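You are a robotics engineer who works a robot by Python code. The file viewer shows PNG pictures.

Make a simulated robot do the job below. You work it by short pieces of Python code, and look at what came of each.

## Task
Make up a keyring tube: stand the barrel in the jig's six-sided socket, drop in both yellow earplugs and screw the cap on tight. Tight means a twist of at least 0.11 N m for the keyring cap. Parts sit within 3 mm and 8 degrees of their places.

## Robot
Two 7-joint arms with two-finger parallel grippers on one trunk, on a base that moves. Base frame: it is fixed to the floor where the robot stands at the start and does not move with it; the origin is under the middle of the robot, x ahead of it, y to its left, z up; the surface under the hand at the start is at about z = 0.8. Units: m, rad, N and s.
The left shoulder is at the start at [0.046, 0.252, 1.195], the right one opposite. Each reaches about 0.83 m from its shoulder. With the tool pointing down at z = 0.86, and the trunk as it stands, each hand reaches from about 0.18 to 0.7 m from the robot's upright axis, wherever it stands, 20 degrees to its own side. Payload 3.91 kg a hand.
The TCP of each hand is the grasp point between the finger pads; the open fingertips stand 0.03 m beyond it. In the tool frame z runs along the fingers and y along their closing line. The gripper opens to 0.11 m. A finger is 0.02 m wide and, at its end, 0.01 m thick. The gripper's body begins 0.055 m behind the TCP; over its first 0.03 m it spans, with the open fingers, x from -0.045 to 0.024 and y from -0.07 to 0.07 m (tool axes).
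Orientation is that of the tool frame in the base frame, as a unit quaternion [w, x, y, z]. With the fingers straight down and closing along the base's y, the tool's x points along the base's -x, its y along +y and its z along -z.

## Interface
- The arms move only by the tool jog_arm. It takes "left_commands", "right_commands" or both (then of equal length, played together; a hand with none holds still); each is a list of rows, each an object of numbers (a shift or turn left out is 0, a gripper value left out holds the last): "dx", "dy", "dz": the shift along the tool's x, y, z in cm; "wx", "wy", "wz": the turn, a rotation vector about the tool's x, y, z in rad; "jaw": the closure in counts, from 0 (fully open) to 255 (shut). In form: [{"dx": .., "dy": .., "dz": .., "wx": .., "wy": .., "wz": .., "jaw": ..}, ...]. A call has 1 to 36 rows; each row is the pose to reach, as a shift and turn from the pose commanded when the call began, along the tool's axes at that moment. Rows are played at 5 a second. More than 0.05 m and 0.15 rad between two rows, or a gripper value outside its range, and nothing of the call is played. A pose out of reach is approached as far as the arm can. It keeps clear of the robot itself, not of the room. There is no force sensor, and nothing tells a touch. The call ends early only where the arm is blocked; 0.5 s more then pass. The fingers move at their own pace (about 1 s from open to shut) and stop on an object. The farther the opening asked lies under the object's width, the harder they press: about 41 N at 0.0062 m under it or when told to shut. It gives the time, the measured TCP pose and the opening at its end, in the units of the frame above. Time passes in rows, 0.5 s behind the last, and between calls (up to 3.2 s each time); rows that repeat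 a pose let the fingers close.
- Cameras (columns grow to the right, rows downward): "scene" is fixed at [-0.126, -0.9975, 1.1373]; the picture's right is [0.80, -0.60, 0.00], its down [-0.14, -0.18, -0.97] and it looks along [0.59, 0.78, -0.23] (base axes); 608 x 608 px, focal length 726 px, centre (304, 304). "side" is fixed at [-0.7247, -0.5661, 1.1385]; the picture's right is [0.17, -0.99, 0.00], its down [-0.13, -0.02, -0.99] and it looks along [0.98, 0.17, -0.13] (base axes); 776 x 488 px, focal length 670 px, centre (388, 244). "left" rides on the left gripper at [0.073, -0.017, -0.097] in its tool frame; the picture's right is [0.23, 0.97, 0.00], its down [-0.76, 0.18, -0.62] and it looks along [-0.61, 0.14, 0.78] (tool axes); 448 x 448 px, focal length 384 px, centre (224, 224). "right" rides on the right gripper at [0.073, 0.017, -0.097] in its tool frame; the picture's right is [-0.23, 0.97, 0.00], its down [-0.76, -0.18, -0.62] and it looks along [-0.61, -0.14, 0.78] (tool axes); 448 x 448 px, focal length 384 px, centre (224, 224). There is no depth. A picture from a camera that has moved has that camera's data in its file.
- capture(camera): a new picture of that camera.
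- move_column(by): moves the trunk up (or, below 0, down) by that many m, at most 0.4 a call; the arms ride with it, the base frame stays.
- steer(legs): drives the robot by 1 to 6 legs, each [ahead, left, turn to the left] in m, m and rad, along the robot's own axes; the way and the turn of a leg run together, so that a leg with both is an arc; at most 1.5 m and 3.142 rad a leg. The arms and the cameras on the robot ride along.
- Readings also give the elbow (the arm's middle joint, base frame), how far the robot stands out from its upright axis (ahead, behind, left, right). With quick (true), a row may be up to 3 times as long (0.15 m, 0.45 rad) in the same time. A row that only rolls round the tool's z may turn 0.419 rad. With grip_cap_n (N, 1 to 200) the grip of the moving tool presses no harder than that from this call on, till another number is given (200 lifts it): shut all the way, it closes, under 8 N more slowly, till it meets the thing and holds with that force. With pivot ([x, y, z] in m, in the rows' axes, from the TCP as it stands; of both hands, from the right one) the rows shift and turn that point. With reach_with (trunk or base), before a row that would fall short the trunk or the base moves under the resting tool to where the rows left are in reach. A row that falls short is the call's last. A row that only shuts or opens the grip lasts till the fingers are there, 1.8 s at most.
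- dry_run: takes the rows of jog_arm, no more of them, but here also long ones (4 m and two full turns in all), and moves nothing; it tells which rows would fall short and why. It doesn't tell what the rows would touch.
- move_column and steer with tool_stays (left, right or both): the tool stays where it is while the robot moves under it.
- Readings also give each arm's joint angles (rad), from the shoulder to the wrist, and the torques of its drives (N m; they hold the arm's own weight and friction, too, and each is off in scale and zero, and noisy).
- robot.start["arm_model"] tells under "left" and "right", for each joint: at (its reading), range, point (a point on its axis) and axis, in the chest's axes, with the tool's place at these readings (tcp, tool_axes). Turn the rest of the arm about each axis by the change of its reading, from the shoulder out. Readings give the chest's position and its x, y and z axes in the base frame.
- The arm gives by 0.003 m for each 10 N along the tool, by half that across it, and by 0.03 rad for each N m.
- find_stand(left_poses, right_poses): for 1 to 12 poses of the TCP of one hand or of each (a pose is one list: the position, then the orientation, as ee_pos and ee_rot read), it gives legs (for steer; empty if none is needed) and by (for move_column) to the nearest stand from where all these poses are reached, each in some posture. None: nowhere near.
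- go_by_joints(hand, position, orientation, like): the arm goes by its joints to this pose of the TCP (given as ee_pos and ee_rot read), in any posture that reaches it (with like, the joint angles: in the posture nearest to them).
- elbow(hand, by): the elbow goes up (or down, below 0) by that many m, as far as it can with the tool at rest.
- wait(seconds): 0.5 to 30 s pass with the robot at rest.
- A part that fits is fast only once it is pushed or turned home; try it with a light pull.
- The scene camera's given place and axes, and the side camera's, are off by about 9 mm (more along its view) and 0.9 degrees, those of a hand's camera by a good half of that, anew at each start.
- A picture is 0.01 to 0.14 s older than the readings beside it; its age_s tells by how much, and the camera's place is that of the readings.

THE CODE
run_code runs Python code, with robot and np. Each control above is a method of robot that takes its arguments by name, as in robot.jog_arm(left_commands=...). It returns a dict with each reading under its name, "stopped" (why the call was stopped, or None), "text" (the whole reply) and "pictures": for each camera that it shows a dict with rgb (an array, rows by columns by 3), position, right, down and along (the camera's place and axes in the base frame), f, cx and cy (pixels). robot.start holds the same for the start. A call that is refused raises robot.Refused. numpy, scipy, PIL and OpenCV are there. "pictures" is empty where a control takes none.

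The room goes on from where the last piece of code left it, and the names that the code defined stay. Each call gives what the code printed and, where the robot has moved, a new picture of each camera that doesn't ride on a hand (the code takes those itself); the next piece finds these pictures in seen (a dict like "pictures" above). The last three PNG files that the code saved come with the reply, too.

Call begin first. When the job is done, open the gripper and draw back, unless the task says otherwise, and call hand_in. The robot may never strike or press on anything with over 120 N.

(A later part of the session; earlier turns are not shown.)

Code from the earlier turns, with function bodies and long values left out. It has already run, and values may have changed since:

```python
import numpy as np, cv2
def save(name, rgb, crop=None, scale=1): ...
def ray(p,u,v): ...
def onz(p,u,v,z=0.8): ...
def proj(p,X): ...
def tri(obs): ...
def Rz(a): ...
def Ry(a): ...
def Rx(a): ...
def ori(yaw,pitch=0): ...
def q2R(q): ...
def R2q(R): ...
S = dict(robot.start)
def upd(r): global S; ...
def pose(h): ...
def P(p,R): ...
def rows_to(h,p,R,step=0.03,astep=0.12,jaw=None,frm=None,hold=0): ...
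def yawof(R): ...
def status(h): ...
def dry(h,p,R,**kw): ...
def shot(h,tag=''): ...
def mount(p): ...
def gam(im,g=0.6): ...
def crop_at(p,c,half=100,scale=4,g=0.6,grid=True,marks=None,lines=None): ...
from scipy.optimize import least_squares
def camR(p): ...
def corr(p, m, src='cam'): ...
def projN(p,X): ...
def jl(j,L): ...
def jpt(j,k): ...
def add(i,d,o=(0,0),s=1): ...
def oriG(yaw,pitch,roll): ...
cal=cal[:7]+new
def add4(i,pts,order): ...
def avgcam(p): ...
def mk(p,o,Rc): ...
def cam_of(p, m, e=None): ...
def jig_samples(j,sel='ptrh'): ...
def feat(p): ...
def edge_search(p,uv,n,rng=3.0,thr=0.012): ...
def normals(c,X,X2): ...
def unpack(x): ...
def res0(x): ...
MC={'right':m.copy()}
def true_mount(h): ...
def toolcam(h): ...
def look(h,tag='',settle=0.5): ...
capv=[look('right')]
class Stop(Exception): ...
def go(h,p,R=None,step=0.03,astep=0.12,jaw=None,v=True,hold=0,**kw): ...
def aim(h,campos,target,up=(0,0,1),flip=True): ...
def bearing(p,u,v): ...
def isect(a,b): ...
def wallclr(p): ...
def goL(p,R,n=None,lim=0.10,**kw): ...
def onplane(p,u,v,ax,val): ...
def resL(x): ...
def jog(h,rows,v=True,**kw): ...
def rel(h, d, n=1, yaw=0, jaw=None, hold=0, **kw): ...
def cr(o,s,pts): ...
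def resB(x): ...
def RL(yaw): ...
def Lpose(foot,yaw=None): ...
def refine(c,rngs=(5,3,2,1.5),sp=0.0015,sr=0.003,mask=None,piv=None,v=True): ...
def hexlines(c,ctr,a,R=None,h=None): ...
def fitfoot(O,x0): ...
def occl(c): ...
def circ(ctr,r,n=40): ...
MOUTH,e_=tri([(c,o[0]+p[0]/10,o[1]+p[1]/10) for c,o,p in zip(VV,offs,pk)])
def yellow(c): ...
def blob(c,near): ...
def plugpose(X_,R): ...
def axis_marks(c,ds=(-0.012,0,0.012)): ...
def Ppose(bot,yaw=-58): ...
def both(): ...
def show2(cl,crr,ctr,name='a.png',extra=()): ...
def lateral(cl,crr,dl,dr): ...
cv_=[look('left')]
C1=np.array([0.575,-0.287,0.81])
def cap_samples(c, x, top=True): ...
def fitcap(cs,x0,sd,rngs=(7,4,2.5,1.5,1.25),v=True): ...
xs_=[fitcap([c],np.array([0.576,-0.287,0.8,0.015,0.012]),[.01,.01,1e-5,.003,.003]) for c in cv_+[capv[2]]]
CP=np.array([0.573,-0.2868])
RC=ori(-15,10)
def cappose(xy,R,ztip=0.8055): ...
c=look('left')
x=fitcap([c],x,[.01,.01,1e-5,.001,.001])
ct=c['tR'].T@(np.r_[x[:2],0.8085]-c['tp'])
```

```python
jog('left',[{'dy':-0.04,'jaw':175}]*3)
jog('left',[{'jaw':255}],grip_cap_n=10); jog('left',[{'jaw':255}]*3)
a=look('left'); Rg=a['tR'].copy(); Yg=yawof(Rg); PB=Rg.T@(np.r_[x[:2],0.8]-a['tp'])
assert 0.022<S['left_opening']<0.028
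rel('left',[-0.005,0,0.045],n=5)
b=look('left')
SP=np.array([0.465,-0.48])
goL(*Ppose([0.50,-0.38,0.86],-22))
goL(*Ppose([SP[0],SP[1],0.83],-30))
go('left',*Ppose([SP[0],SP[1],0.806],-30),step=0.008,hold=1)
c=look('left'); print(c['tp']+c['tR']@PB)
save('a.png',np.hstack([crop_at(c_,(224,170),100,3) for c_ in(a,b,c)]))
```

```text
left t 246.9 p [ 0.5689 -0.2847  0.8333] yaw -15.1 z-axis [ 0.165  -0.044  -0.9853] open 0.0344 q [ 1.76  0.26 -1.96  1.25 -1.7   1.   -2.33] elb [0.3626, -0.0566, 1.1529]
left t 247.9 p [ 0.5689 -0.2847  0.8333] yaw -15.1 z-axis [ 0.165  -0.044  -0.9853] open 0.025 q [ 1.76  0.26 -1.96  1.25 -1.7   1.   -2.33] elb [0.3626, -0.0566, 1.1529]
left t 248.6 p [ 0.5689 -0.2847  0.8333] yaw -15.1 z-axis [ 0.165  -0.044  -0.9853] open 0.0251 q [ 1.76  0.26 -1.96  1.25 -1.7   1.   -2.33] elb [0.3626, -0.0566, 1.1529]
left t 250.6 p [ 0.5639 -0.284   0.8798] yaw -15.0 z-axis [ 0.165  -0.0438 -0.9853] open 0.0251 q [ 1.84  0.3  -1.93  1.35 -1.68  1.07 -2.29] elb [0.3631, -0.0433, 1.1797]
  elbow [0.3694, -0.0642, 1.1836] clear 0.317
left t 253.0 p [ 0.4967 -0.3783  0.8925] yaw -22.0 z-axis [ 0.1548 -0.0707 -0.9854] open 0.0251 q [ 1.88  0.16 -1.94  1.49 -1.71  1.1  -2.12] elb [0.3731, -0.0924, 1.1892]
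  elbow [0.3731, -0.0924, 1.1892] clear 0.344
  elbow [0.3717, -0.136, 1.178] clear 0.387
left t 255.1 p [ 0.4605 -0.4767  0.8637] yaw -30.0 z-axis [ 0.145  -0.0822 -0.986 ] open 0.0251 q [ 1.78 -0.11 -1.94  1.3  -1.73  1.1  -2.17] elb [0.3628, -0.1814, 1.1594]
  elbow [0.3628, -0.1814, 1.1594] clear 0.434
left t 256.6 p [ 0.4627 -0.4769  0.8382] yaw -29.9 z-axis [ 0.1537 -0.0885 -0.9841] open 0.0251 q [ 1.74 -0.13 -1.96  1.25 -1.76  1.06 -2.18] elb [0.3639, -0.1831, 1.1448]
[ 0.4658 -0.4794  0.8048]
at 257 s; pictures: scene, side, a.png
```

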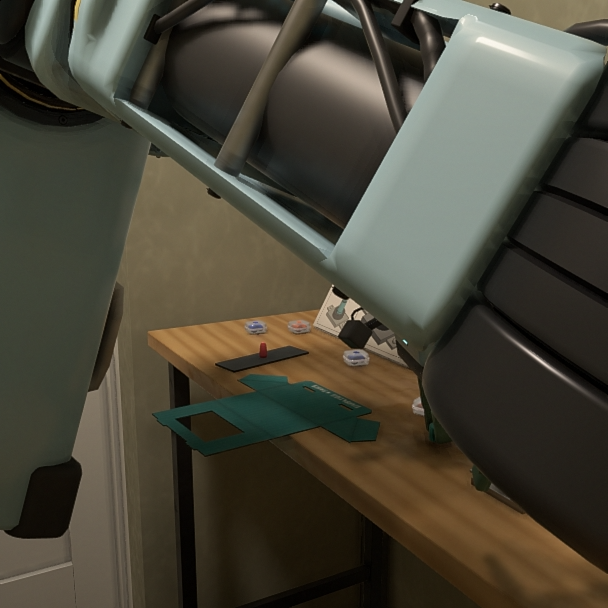

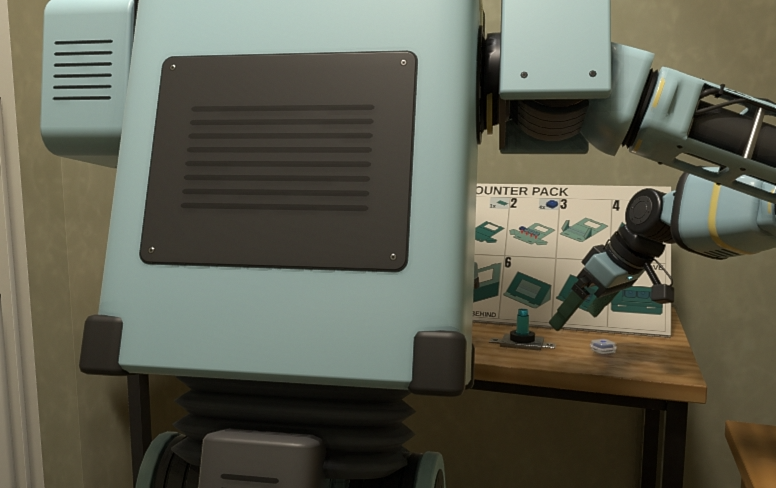

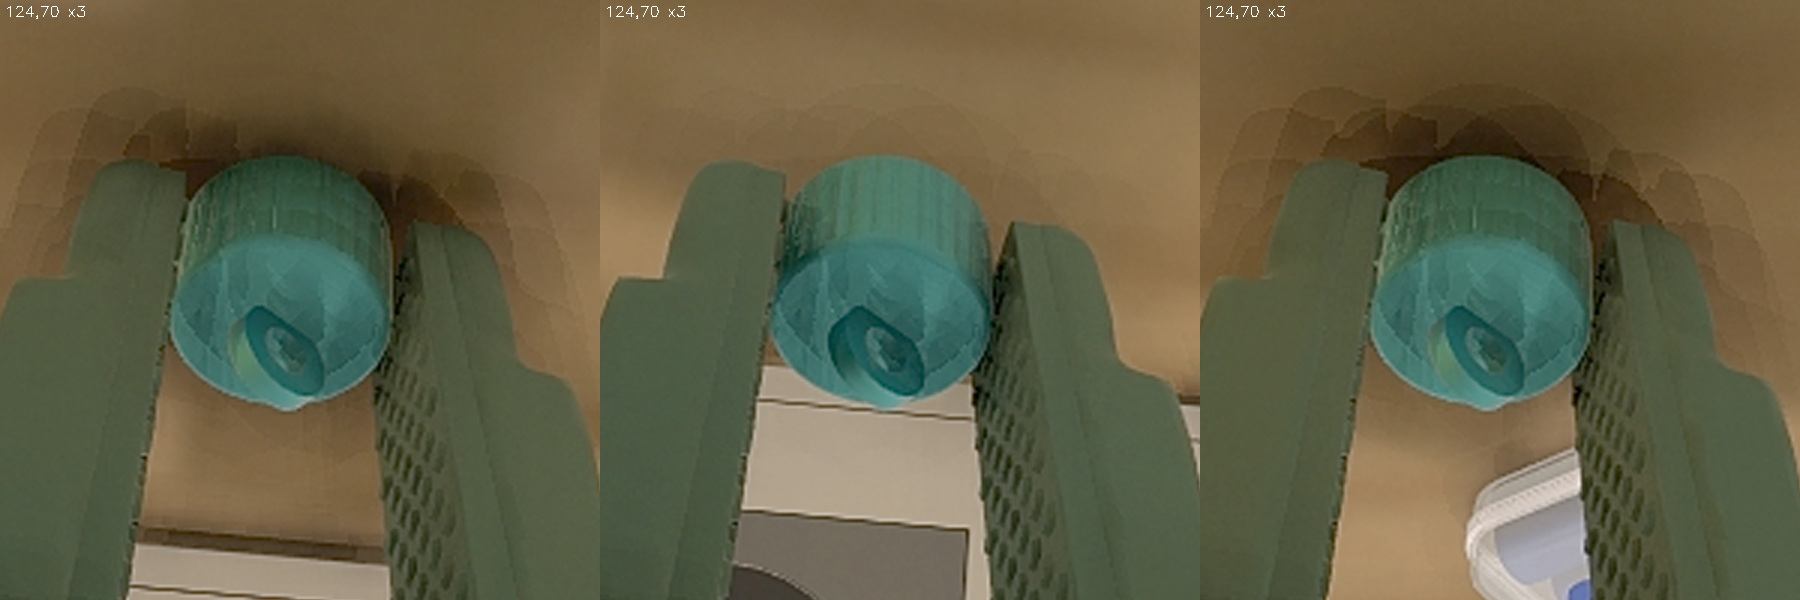

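```python
rel('left',[0,0,-0.0052],n=4,hold=1)
jog('left',[{'jaw':185},{'jaw':165},{'jaw':145},{'jaw':135},{'jaw':135}])
rel('left',[-0.005,0.003,0.06],n=6)
goL([0.43,-0.22,0.95],ori(-35,30))
go('right',[0.36,-0.69,0.96],ori(45,20),step=0.02,astep=0.08)
go('right',[0.445,-0.50,0.95],ori(0,0),step=0.02,astep=0.08,jaw=135)
go('right',[0.455,-0.48,0.885],ori(0,0),step=0.015,hold=1)
c=look('right'); x=fitcap([c],np.r_[SP,0.8,0.0155,0.0127],[.01,.01,1e-5,.001,.001])
save('a.png',crop_at(c,(224,160),160,3,marks=projN(c,cap_samples(c,x)[0])))
```

```text
left t 258.1 p [ 0.4631 -0.4776  0.8332] yaw -29.8 z-axis [ 0.1539 -0.0884 -0.9841] open 0.0251 q [ 1.73 -0.13 -1.97  1.24 -1.77  1.06 -2.18] elb [0.362, -0.1854, 1.1437]
left t 259.9 p [ 0.4627 -0.4781  0.8331] yaw -30.3 z-axis [ 0.1511 -0.0904 -0.9844] open 0.052 q [ 1.73 -0.13 -1.97  1.24 -1.77  1.06 -2.19] elb [0.3591, -0.1859, 1.1437]
left t 261.5 p [ 0.4593 -0.4744  0.8949] yaw -30.2 z-axis [ 0.149  -0.0898 -0.9847] open 0.052 q [ 1.84 -0.08 -1.9   1.37 -1.71  1.14 -2.15] elb [0.3677, -0.1686, 1.1779]
  elbow [0.3752, -0.1133, 1.1978] clear 0.364
  elbow [0.369, -0.0585, 1.2141] clear 0.311
  elbow [0.3532, 0.0016, 1.2182] clear 0.255
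  elbow [0.3271, 0.0575, 1.23] clear 0.210
left t 266.7 p [ 0.4305 -0.2205  0.9501] yaw -34.9 z-axis [ 0.4087 -0.2845 -0.8672] open 0.052 q [ 2.05  0.83 -2.07  2.25 -2.23  0.9  -2.07] elb [0.2862, 0.112, 1.229]
  elbow [0.2862, 0.112, 1.229] clear 0.185
right t 268.1 p [ 0.3632 -0.6901  0.9598] yaw 45.1 z-axis [ 0.2366  0.237  -0.9422] open 0.1101 q [ 0.46  1.25 -0.24  2.33  1.28 -1.38  0.  ] elb [0.0811, -0.9332, 1.1021]
right t 270.8 p [ 0.4431 -0.5     0.9505] yaw 0.0 z-axis [-0.006  0.004 -1.   ] open 0.0519 q [ 1.39  0.55 -1.15  1.88  1.2  -1.82  1.19] elb [0.3077, -0.7692, 1.0745]
right t 272.2 p [ 0.4558 -0.4803  0.8844] yaw -0.0 z-axis [ 0.004  0.002 -1.   ] open 0.0519 q [ 1.36  0.49 -1.28  1.75  1.11 -1.67  1.16] elb [0.3074, -0.7528, 1.0579]
cap [ 0.4686 -0.4795  0.8     0.0149  0.0129]
at 273 s; pictures: scene, side, a.png
```

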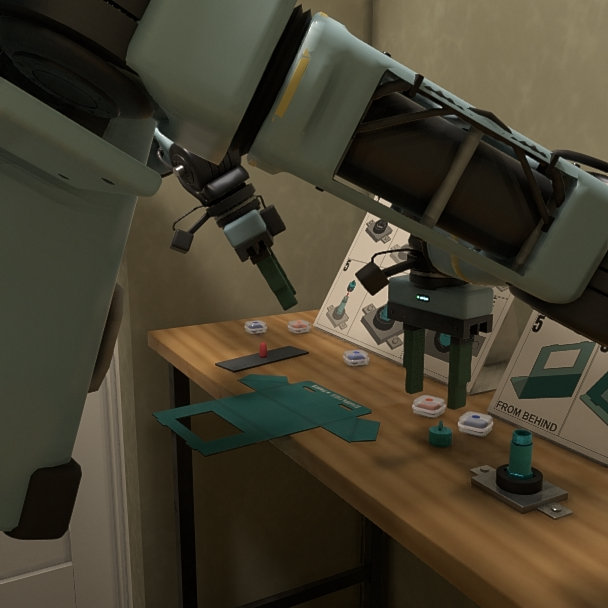

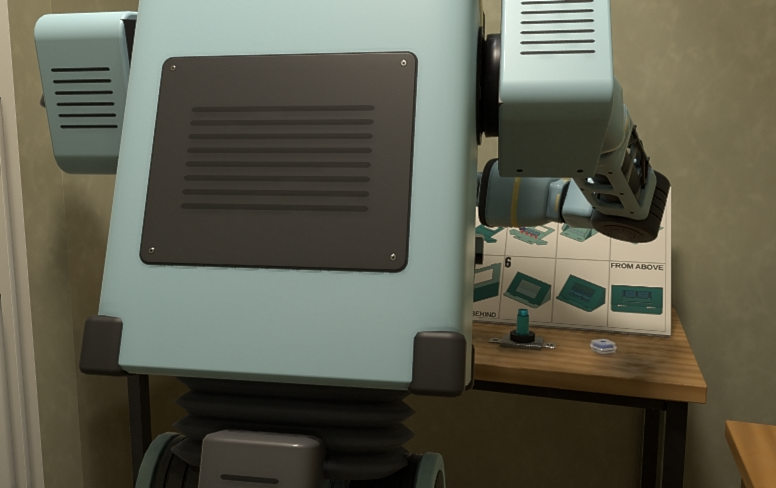

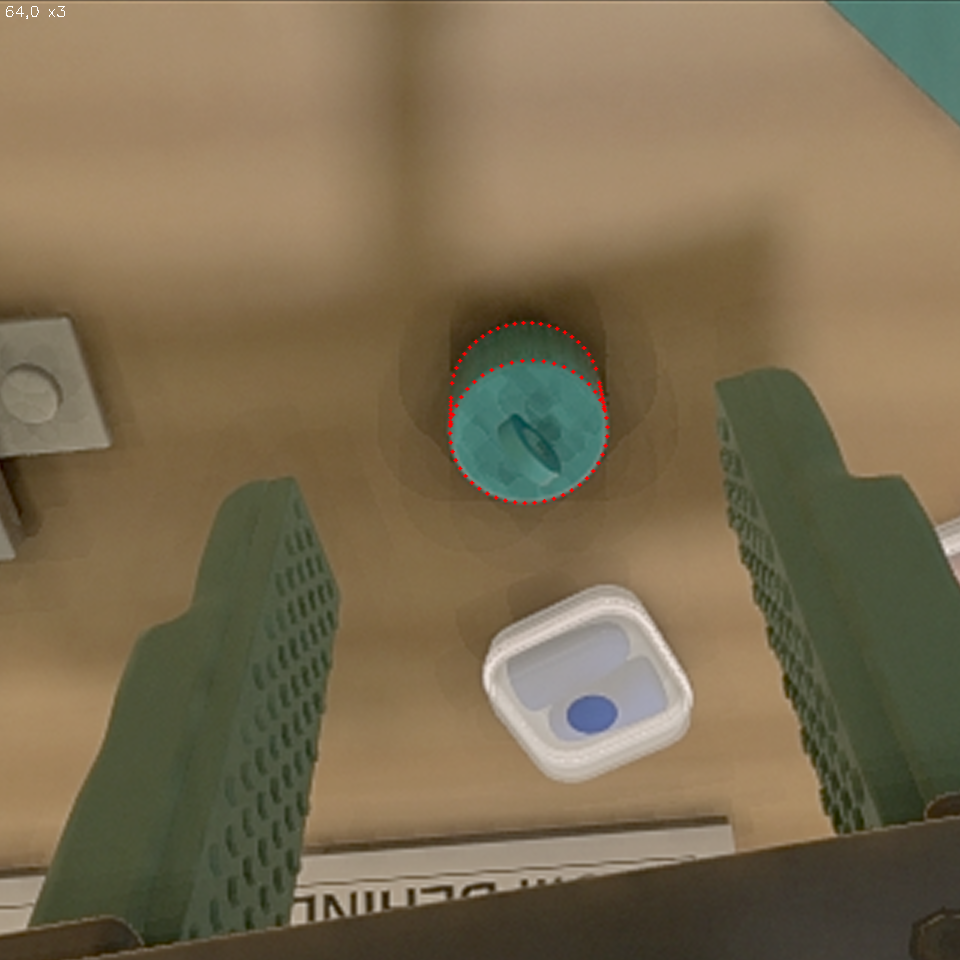

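```python
r=upd(robot.elbow(hand='right',by=0.25)); print(r['stopped']); status('right'); print(S['stands out'])
assert not r['stopped']
CP=x[:2].copy()
go('right',[CP[0],CP[1],0.86],ori(0,0),step=0.01)
go('right',[CP[0],CP[1],0.8335],ori(0,0),step=0.007,hold=1)
def capintool(c,x0):
    x=fitcap([c],np.r_[x0[:2],0.8,0.0153,0.0128],[.01,.01,1e-5,.0005,.0005])
    o,Rc=c['position'],camR(c); t,Rm=true_mount(c['h']); Rt=Rc@Rm.T; pt=o-Rt@t
    return x,Rt.T@(np.r_[x[:2],0.808]-pt)
c=look('right'); x,ct=capintool(c,x); print(ct)
save('a.png',crop_at(c,(224,170),110,4,marks=projN(c,cap_samples(c,x)[0])))
```

```text
None
right t 275.2 p [ 0.4554 -0.4794  0.8874] yaw -0.0 z-axis [ 0.008  0.002 -1.   ] open 0.0519 q [ 2.27  0.17 -2.53  1.74  1.94 -0.68  1.21] elb [0.3552, -0.6603, 1.3072]
[0.505, 0.28, 0.553, 0.358]
right t 276.4 p [ 0.4674 -0.4797  0.8585] yaw 0.0 z-axis [-0.002  0.002 -1.   ] open 0.0519 q [ 2.14  0.21 -2.44  1.65  1.84 -0.76  1.2 ] elb [0.3627, -0.6745, 1.267]
right t 277.6 p [ 0.4692 -0.4798  0.8329] yaw -0.0 z-axis [-0.002  0.    -1.   ] open 0.0519 q [ 2.03  0.26 -2.35  1.61  1.71 -0.83  1.24] elb [0.367, -0.6853, 1.2262]
cap [ 0.4674 -0.4798  0.8     0.0148  0.0129]
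[0.0018 0.0001 0.0247]
at 278 s; pictures: scene, side, a.png
```

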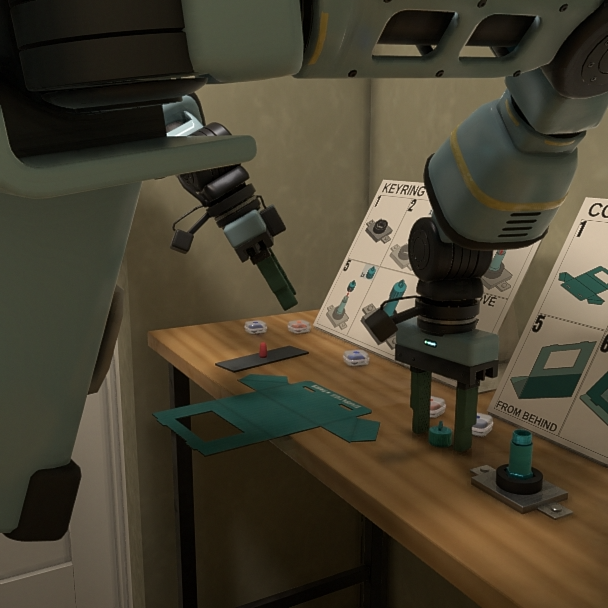

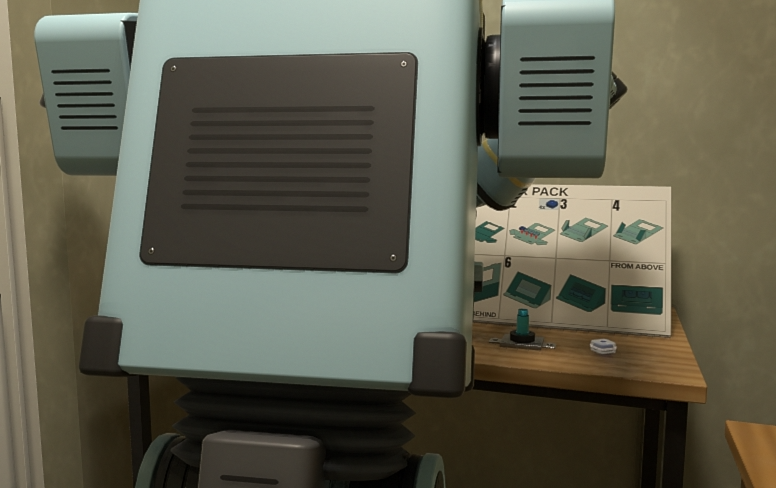

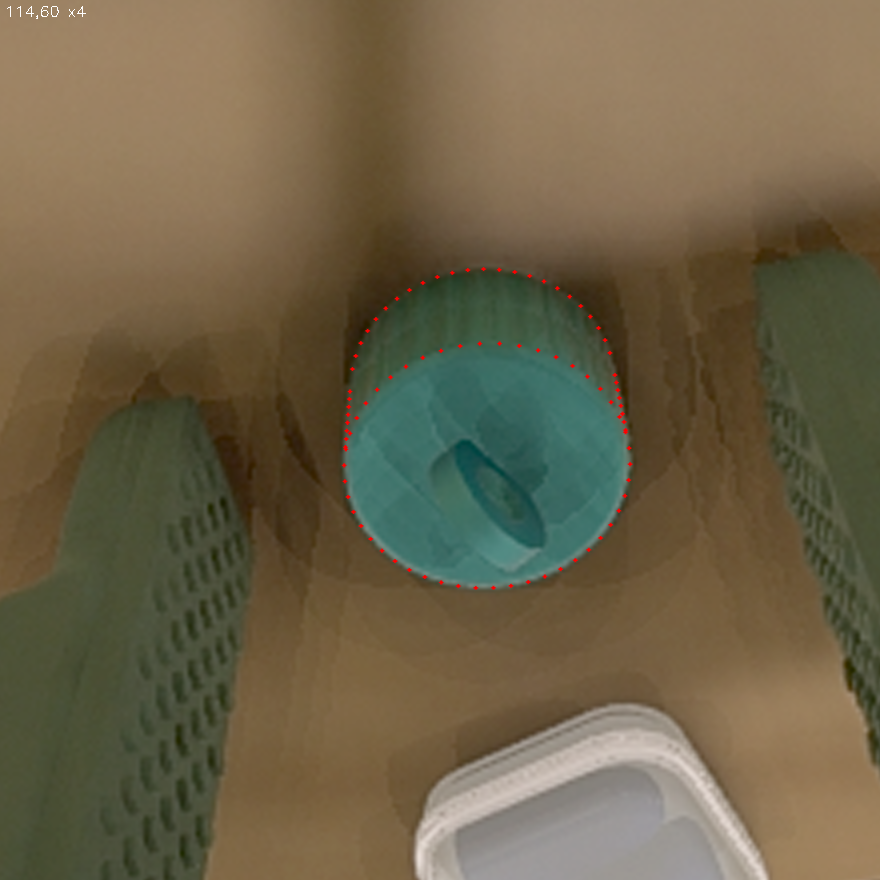

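```python
jog('right',[{'dx':0.16,'jaw':170}]*3)
c=look('right'); x,ct=capintool(c,x); print(ct)
if abs(ct[0])>0.0005:
    jog('right',[{'dx':float(ct[0]*100),'dy':float(ct[1]*100)}]*2); c=look('right'); x,ct=capintool(c,x); print(ct)
jog('right',[{'jaw':255}],grip_cap_n=15); jog('right',[{'jaw':255}]*3)
a=look('right'); x,ct=capintool(a,x); print(ct)
rel('right',[0,0,0.09],n=9)
b=look('right')
save('a.png',np.hstack([crop_at(c_,(234,170),80,4) for c_ in(a,b)]))
```

```text
right t 278.7 p [ 0.4677 -0.4805  0.8331] yaw -0.0 z-axis [-0.002  0.    -1.   ] open 0.037 q [ 2.01  0.28 -2.32  1.61  1.68 -0.86  1.25] elb [0.3676, -0.6931, 1.2204]
cap [ 0.4671 -0.4795  0.8     0.0147  0.013 ]
[0.0002 0.0004 0.0248]
right t 280.7 p [ 0.4678 -0.4802  0.8331] yaw -0.0 z-axis [ 0.     0.002 -1.   ] open 0.025 q [ 2.01  0.28 -2.32  1.61  1.68 -0.86  1.25] elb [0.3676, -0.6931, 1.2204]
right t 281.4 p [ 0.4678 -0.4802  0.8331] yaw -0.0 z-axis [ 0.     0.002 -1.   ] open 0.025 q [ 2.01  0.28 -2.32  1.61  1.68 -0.86  1.25] elb [0.3676, -0.6931, 1.2204]
cap [ 0.467  -0.4798  0.8     0.0149  0.0129]
[0.0003 0.     0.0248]
right t 284.1 p [ 0.4676 -0.4798  0.9243] yaw -0.0 z-axis [ 0.     0.002 -1.   ] open 0.025 q [ 2.09  0.41 -2.12  1.73  1.69 -1.08  1.24] elb [0.3536, -0.7291, 1.253]
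at 285 s; pictures: scene, side, a.png
```

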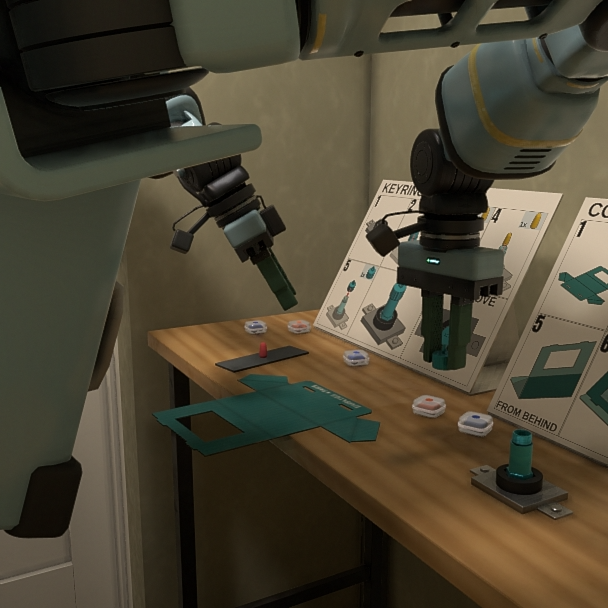

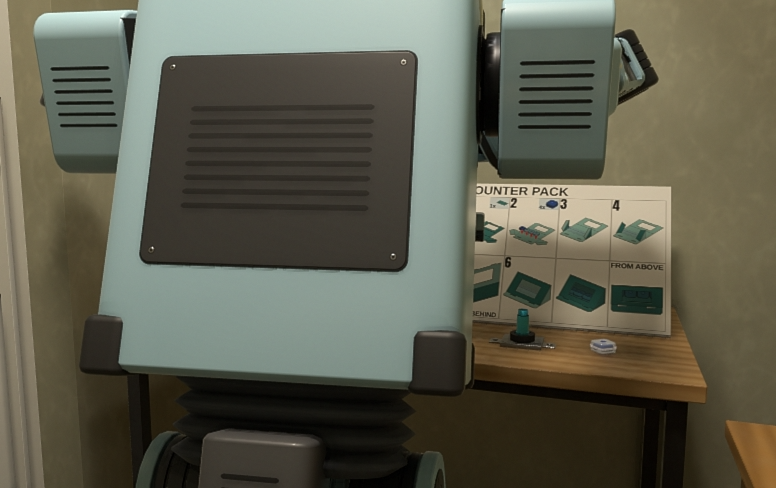

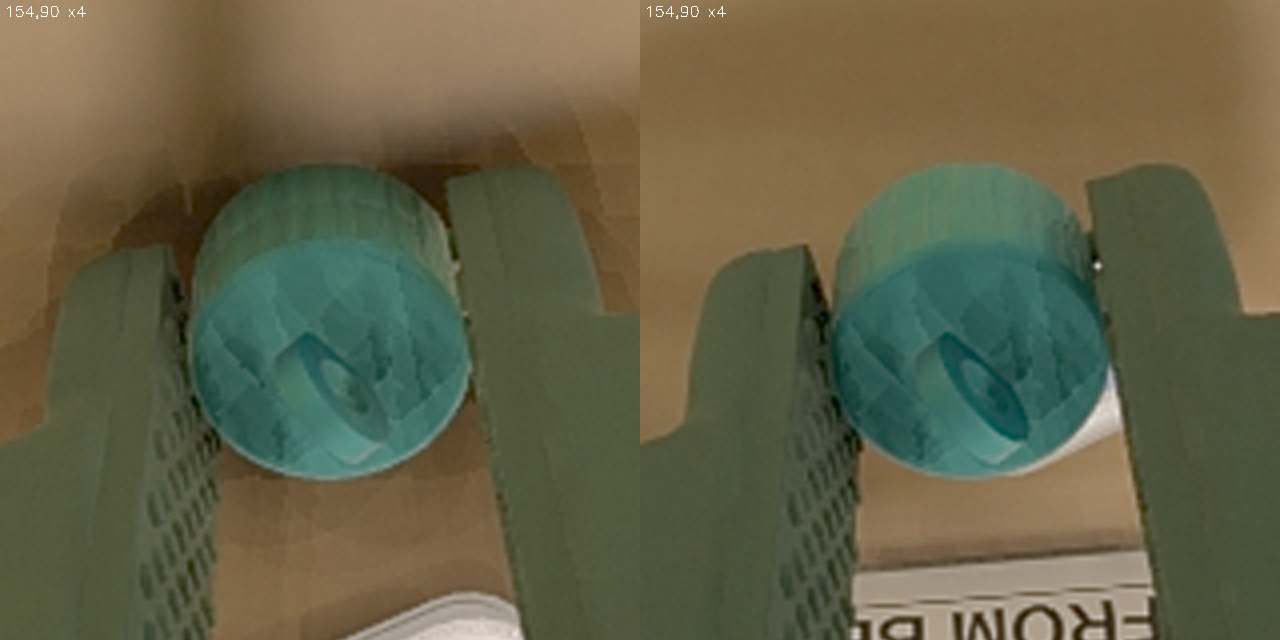

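```python
r=go('right',[MOUTH[0],MOUTH[1],0.925],ori(0,0),step=0.02)
print([l for l in r['text'].split('\n') if 'allow' in l])
def roll(h,deg,dz=0,per=12,v=True,hold=0,**kw):
    # deg>0: clockwise seen from above (tool pointing down); dz in m along the tool
    n=int(np.ceil(abs(deg)/per))
    rows=[{'wz':float(np.radians(deg)*i/n),'dz':float(dz*100*i/n)} for i in range(1,n+1)]
    return jog(h,rows+[rows[-1]]*hold,v=v,**kw)
print(robot.dry_run(right_commands=[{'wz':-np.radians(10*i)} for i in range(1,18)])['text'])
roll('right',-90); r=roll('right',-90)
print([l for l in r['text'].split('\n') if 'allow' in l])
dry('left',[0.415,-0.47,0.878],ori(-80,50))
```

```text
right t 286.4 p [ 0.439  -0.6096  0.925 ] yaw 0.1 z-axis [-0.     0.002 -1.   ] open 0.025 q [ 2.13  0.79 -2.18  1.94  1.58 -1.11  1.09] elb [0.2862, -0.8394, 1.2502]
["right joints allow a turn about the tool's z of: [1.92, -4.014]"]
every row is in reach
right t 288.4 p [ 0.4389 -0.6072  0.9239] yaw 90.0 z-axis [-0.0014 -0.0014 -1.    ] open 0.025 q [ 2.13  0.79 -2.17  1.95  1.57 -1.12 -0.47] elb [0.2853, -0.8388, 1.2471]
right t 290.4 p [ 0.4384 -0.6069  0.9238] yaw -179.8 z-axis [ 0.    -0.004 -1.   ] open 0.025 q [ 2.14  0.79 -2.18  1.95  1.58 -1.11 -2.04] elb [0.2872, -0.8392, 1.2506]
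["right joints allow a turn about the tool's z of: [5.061, -0.873]"]
every row is in reach
at 290 s; pictures: scene, side
```

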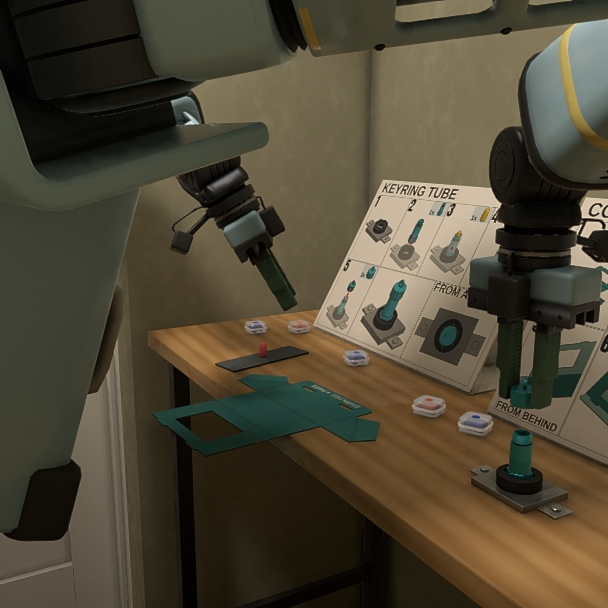

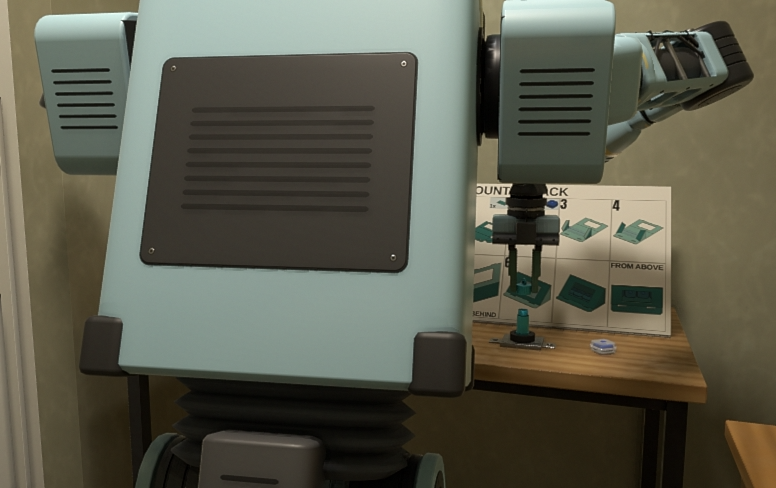

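```python
roll('right',-30)
goL([0.42,-0.40,0.91],ori(-68,46),jaw=0)
goL([0.415,-0.47,0.878],ori(-80,50))
CB=0.0328
go('right',[MOUTH[0],MOUTH[1],MOUTH[2]+CB+0.006],ori(210,0),step=0.006,hold=1)
cl,crr=both()
def showcap(cl,crr,name='a.png'):
    ims=[crop_at(c,proj(c,MOUTH),h_,s_,g=0.55,marks=[proj(c,MOUTH+[0,0,d]) for d in np.arange(-0.03,0.031,0.005)]) for c,h_,s_ in((cl,50,8),(crr,80,5))]
    save(name,np.hstack(ims))
showcap(cl,crr)
```

```text
right t 291.4 p [ 0.4386 -0.6068  0.9243] yaw -149.9 z-axis [ 0.0025 -0.0014 -1.    ] open 0.025 q [ 2.15  0.79 -2.18  1.95  1.58 -1.11 -2.56] elb [0.29, -0.8365, 1.2516]
  elbow [0.3032, 0.0903, 1.2167] clear 0.192
  elbow [0.3217, 0.0659, 1.1988] clear 0.204
  elbow [0.3347, 0.0372, 1.1862] clear 0.226
left t 295.7 p [ 0.4201 -0.4001  0.9105] yaw -67.9 z-axis [ 0.2674 -0.6647 -0.6976] open 0.1101 q [ 1.83  0.46 -2.03  1.99 -2.5   0.5  -2.24] elb [0.3503, 0.0026, 1.1736]
  elbow [0.3503, 0.0026, 1.1736] clear 0.254
  elbow [0.3609, -0.0224, 1.1648] clear 0.277
left t 297.5 p [ 0.4147 -0.4732  0.8773] yaw -79.6 z-axis [ 0.1319 -0.7569 -0.6401] open 0.1101 q [ 1.78  0.24 -2.09  1.74 -2.46  0.24 -2.36] elb [0.3632, -0.0631, 1.1565]
  elbow [0.3632, -0.0631, 1.1565] clear 0.316
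right t 298.6 p [ 0.4388 -0.6073  0.9013] yaw -150.1 z-axis [-0.0009 -0.0044 -1.    ] open 0.025 q [ 2.09  0.77 -2.19  1.92  1.54 -1.08 -2.55] elb [0.2922, -0.8371, 1.239]
refine [ 0.0003 -0.001   0.0007  0.0006 -0.0006 -0.0006] inl 65 / 95
refine [ 0.0001 -0.0003  0.0009 -0.0011 -0.0004  0.0006] inl 79 / 108
at 299 s; pictures: scene, side, a.png
```

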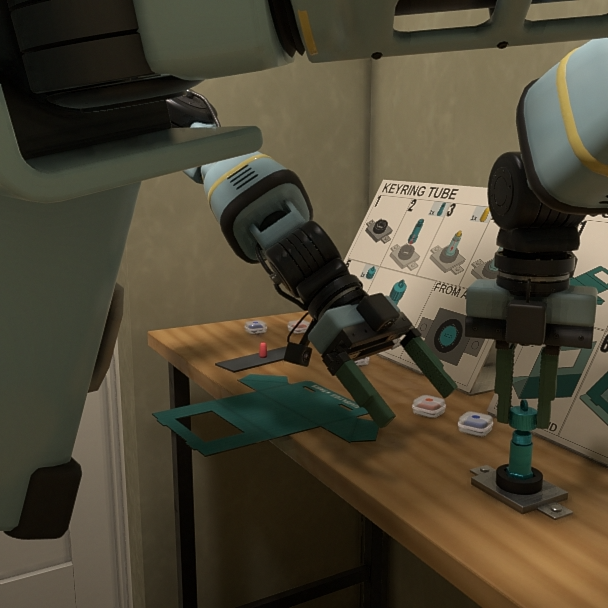

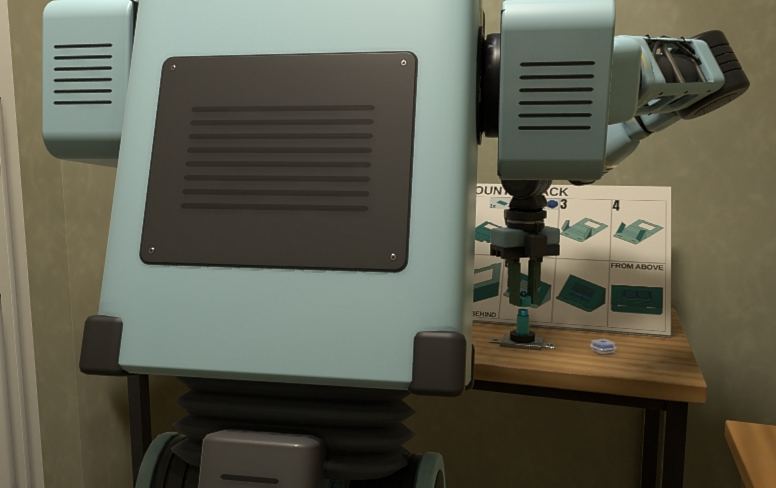

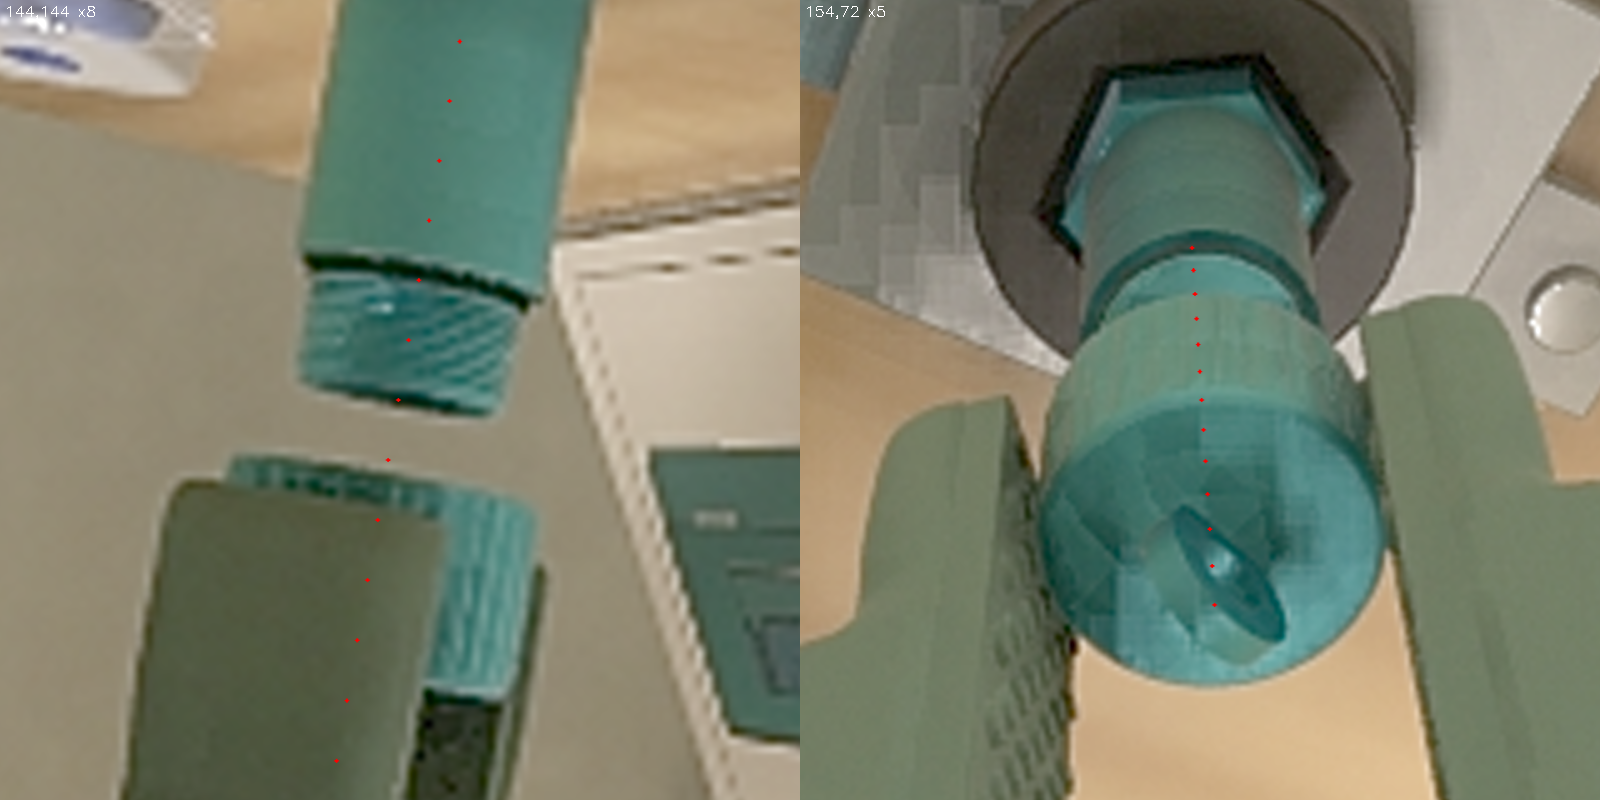

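```python
CL0=cl; CR0=crr
def rect(c,ctr,half=0.03,res=0.0001):
    # picture warped onto the upright plane through ctr that faces the camera; up is up
    v=ctr[:2]-c['position'][:2]; v/=np.linalg.norm(v); rgt=np.array([v[1],-v[0],0])
    n=int(2*half/res); s=(np.arange(n)+0.5)*res-half
    A_,B_=np.meshgrid(s,-s); X=ctr+A_.reshape(-1,1)*rgt+B_.reshape(-1,1)*np.array([0,0,1.])
    uv=projN(c,X).reshape(n,n,2).astype(np.float32)-0.5
    return cv2.remap(gam(c['rgb'],0.55),uv[...,0],uv[...,1],cv2.INTER_CUBIC)
def side():
    p=shot('left'); return mk(p,CL0['position'],camR(CL0))
def ruler(im,half=0.03,res=0.0001):
    im=im.copy(); n=im.shape[0]
    for mm in range(-30,31,2):
        y=int(n/2-mm/1000/res); cv2.line(im,(0,y),(25 if mm%10==0 else 10,y),(255,255,0),1)
        if mm%10==0: cv2.putText(im,str(mm),(28,y+4),cv2.FONT_HERSHEY_SIMPLEX,0.45,(255,255,0),1)
    cv2.line(im,(n//2,0),(n//2,15),(255,0,0),1); cv2.line(im,(n//2,n-15),(n//2,n),(255,0,0),1)
    return im
def gray(im): return cv2.cvtColor(im,cv2.COLOR_RGB2GRAY).astype(np.float32)
I0=rect(CL0,MOUTH)
def track(im,ref,box):
    T=ref[box[1]:box[3],box[0]:box[2]]; r=cv2.matchTemplate(im,T,cv2.TM_CCOEFF_NORMED); _,mx,_,loc=cv2.minMaxLoc(r)
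    return np.array([loc[0]-box[0],-(loc[1]-box[1])])/10.,round(mx,2)
strip=[ruler(I0)]
cum=0
for dz in (0.005,0.004,0.002):
    jog('right',[{'dz':dz*100*i/3} for i in(1,2,3)]+[{'dz':dz*100}]); cum+=dz
    upd(robot.wait(seconds=0.5)); I=rect(side(),MOUTH); strip.append(ruler(I))
    print(cum,'cap top',track(I,I0,(150,30,300,130)),'barrel',track(I,I0,(170,450,430,590)),S['right_joint torques'])
save('a.png',np.vstack([np.hstack(strip[:2]),np.hstack(strip[2:])]))
```

```text
right t 300.0 p [ 0.4383 -0.6062  0.8959] yaw -150.1 z-axis [ 0.0005 -0.0019 -1.    ] open 0.025 q [ 2.08  0.77 -2.19  1.92  1.52 -1.07 -2.54] elb [0.2936, -0.8361, 1.2345]
0.005 cap top (array([ 0.4, -5.2]), 0.95) barrel (array([-0.1,  0. ]), 1.0) [14.1, -0.42, 7.02, -0.48, -0.18, 0.02, -0.25]
right t 301.4 p [ 0.4386 -0.6064  0.8951] yaw -150.1 z-axis [ 0.003  -0.0033 -1.    ] open 0.025 q [ 2.07  0.77 -2.19  1.92  1.52 -1.06 -2.54] elb [0.2954, -0.8336, 1.236]
0.009000000000000001 cap top (array([-0.4, -6.9]), 0.96) barrel (array([-0.7, -0.1]), 0.99) [13.25, -1.75, 6.04, -0.3, -0.13, 0.19, -0.23]
right t 302.8 p [ 0.4384 -0.6059  0.8888] yaw -150.1 z-axis [-0.0009 -0.0044 -1.    ] open 0.025 q [ 2.06  0.76 -2.19  1.91  1.51 -1.06 -2.54] elb [0.296, -0.8342, 1.2325]
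0.011000000000000001 cap top (array([  0.2, -12. ]), 0.95) barrel (array([0.1, 0. ]), 0.99) [14.14, -0.57, 7.08, -0.6, -0.02, 0.22, -0.25]
at 303 s; pictures: scene, side, a.png
```

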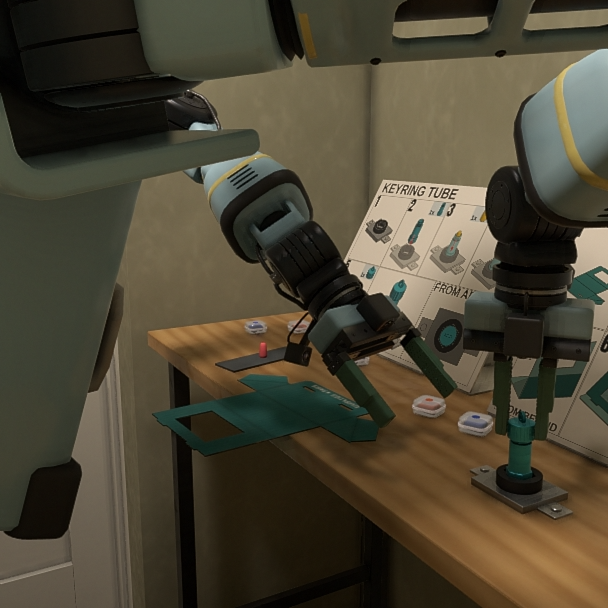

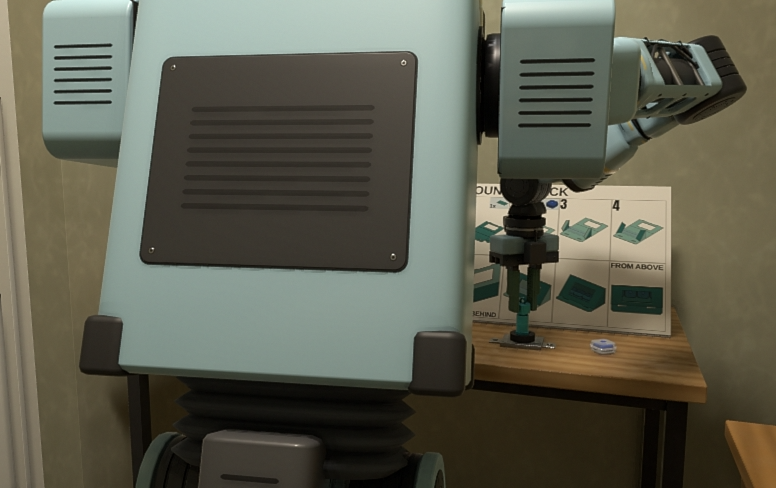

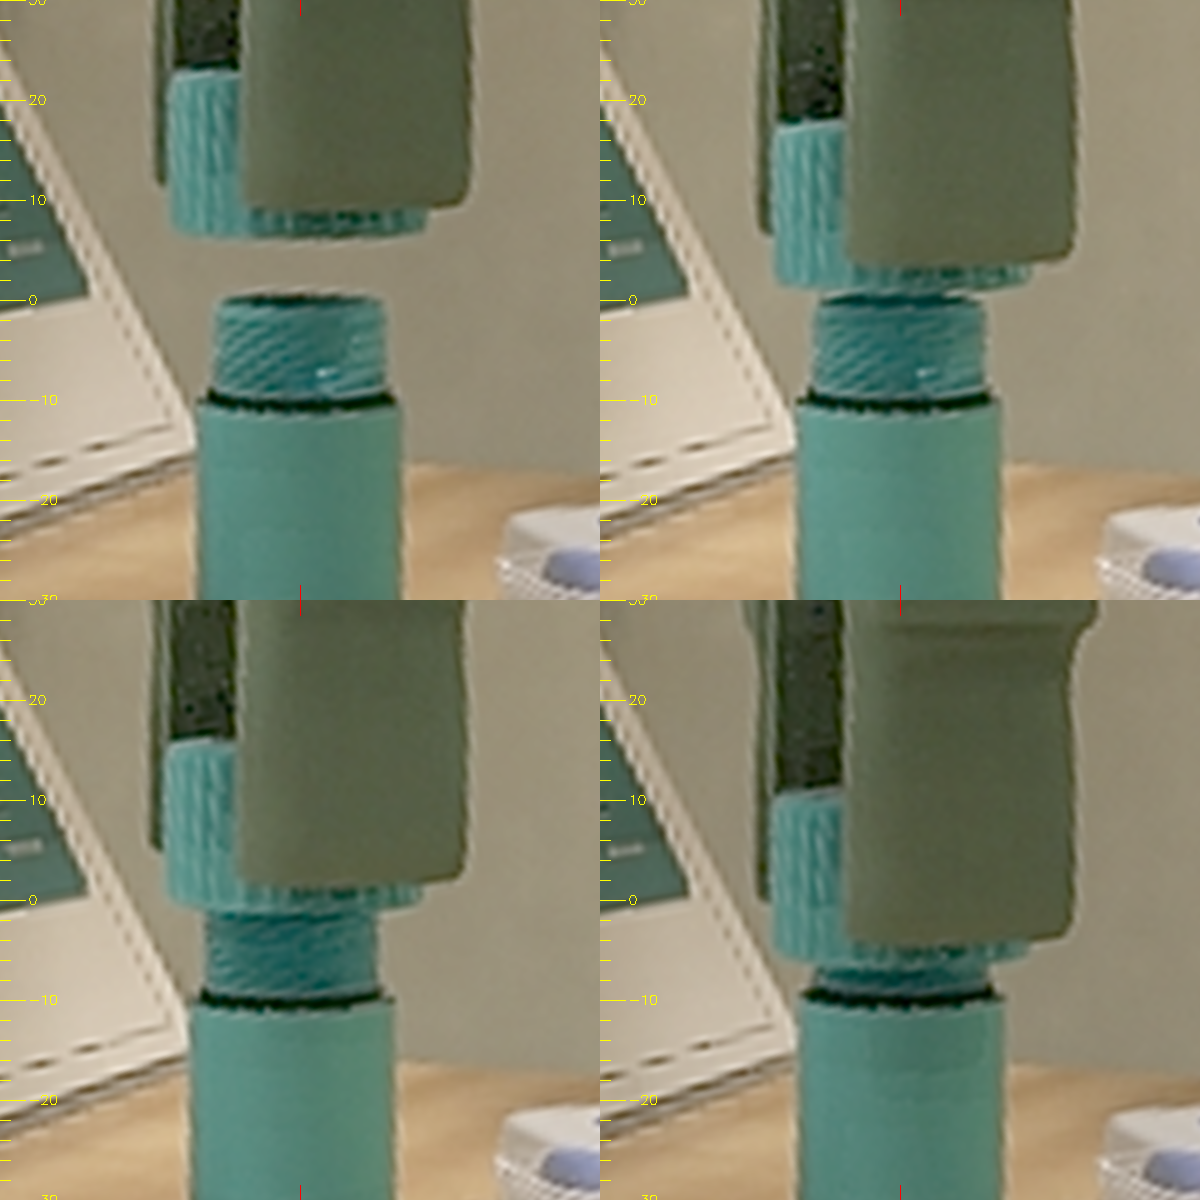

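```python
strip=[]
def step_obs(label=''):
    upd(robot.wait(seconds=0.5)); I=rect(side(),MOUTH)
    print(label,'cap top',track(I,I0,(150,30,300,130)),'barrel',track(I,I0,(170,450,430,590)),S['right_joint torques']); return I
for dz in (0.0012,0.0012,0.0012):
    jog('right',[{'dz':dz*100*i/2} for i in(1,2)]+[{'dz':dz*100}]); cum+=dz
    strip.append(ruler(step_obs(cum)))
c=look('right',settle=0)
strip.append(crop_at(c,(234,160),75,4))
save('a.png',np.vstack([np.hstack(strip[:2]),np.hstack(strip[2:])]))
```

```text
right t 304.1 p [ 0.438  -0.6051  0.8892] yaw -150.1 z-axis [ 0.001  -0.0039 -1.    ] open 0.025 q [ 2.06  0.76 -2.19  1.91  1.51 -1.06 -2.54] elb [0.2938, -0.833, 1.2316]
0.0122 cap top (array([  0.1, -12.6]), 0.94) barrel (array([0., 0.]), 0.99) [14.23, -0.73, 6.77, -0.79, -0.07, 0.09, -0.18]
right t 305.2 p [ 0.438  -0.6051  0.8892] yaw -150.1 z-axis [ 0.001  -0.0039 -1.    ] open 0.025 q [ 2.06  0.76 -2.19  1.91  1.51 -1.06 -2.54] elb [0.2938, -0.833, 1.2316]
0.0134 cap top (array([ -0.1, -12.5]), 0.94) barrel (array([-0.2,  0. ]), 0.99) [13.8, -0.75, 6.02, -0.27, -0.07, 0.14, -0.22]
right t 306.4 p [ 0.4382 -0.6051  0.8891] yaw -150.1 z-axis [ 0.0024 -0.0014 -1.    ] open 0.025 q [ 2.06  0.76 -2.19  1.91  1.51 -1.06 -2.54] elb [0.2938, -0.833, 1.2316]
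0.0146 cap top (array([ -0.5, -12.6]), 0.95) barrel (array([-0.5, -0.1]), 0.99) [12.17, -0.98, 5.13, -0.54, -0.14, 0.22, -0.23]
at 307 s; pictures: scene, side, a.png
```

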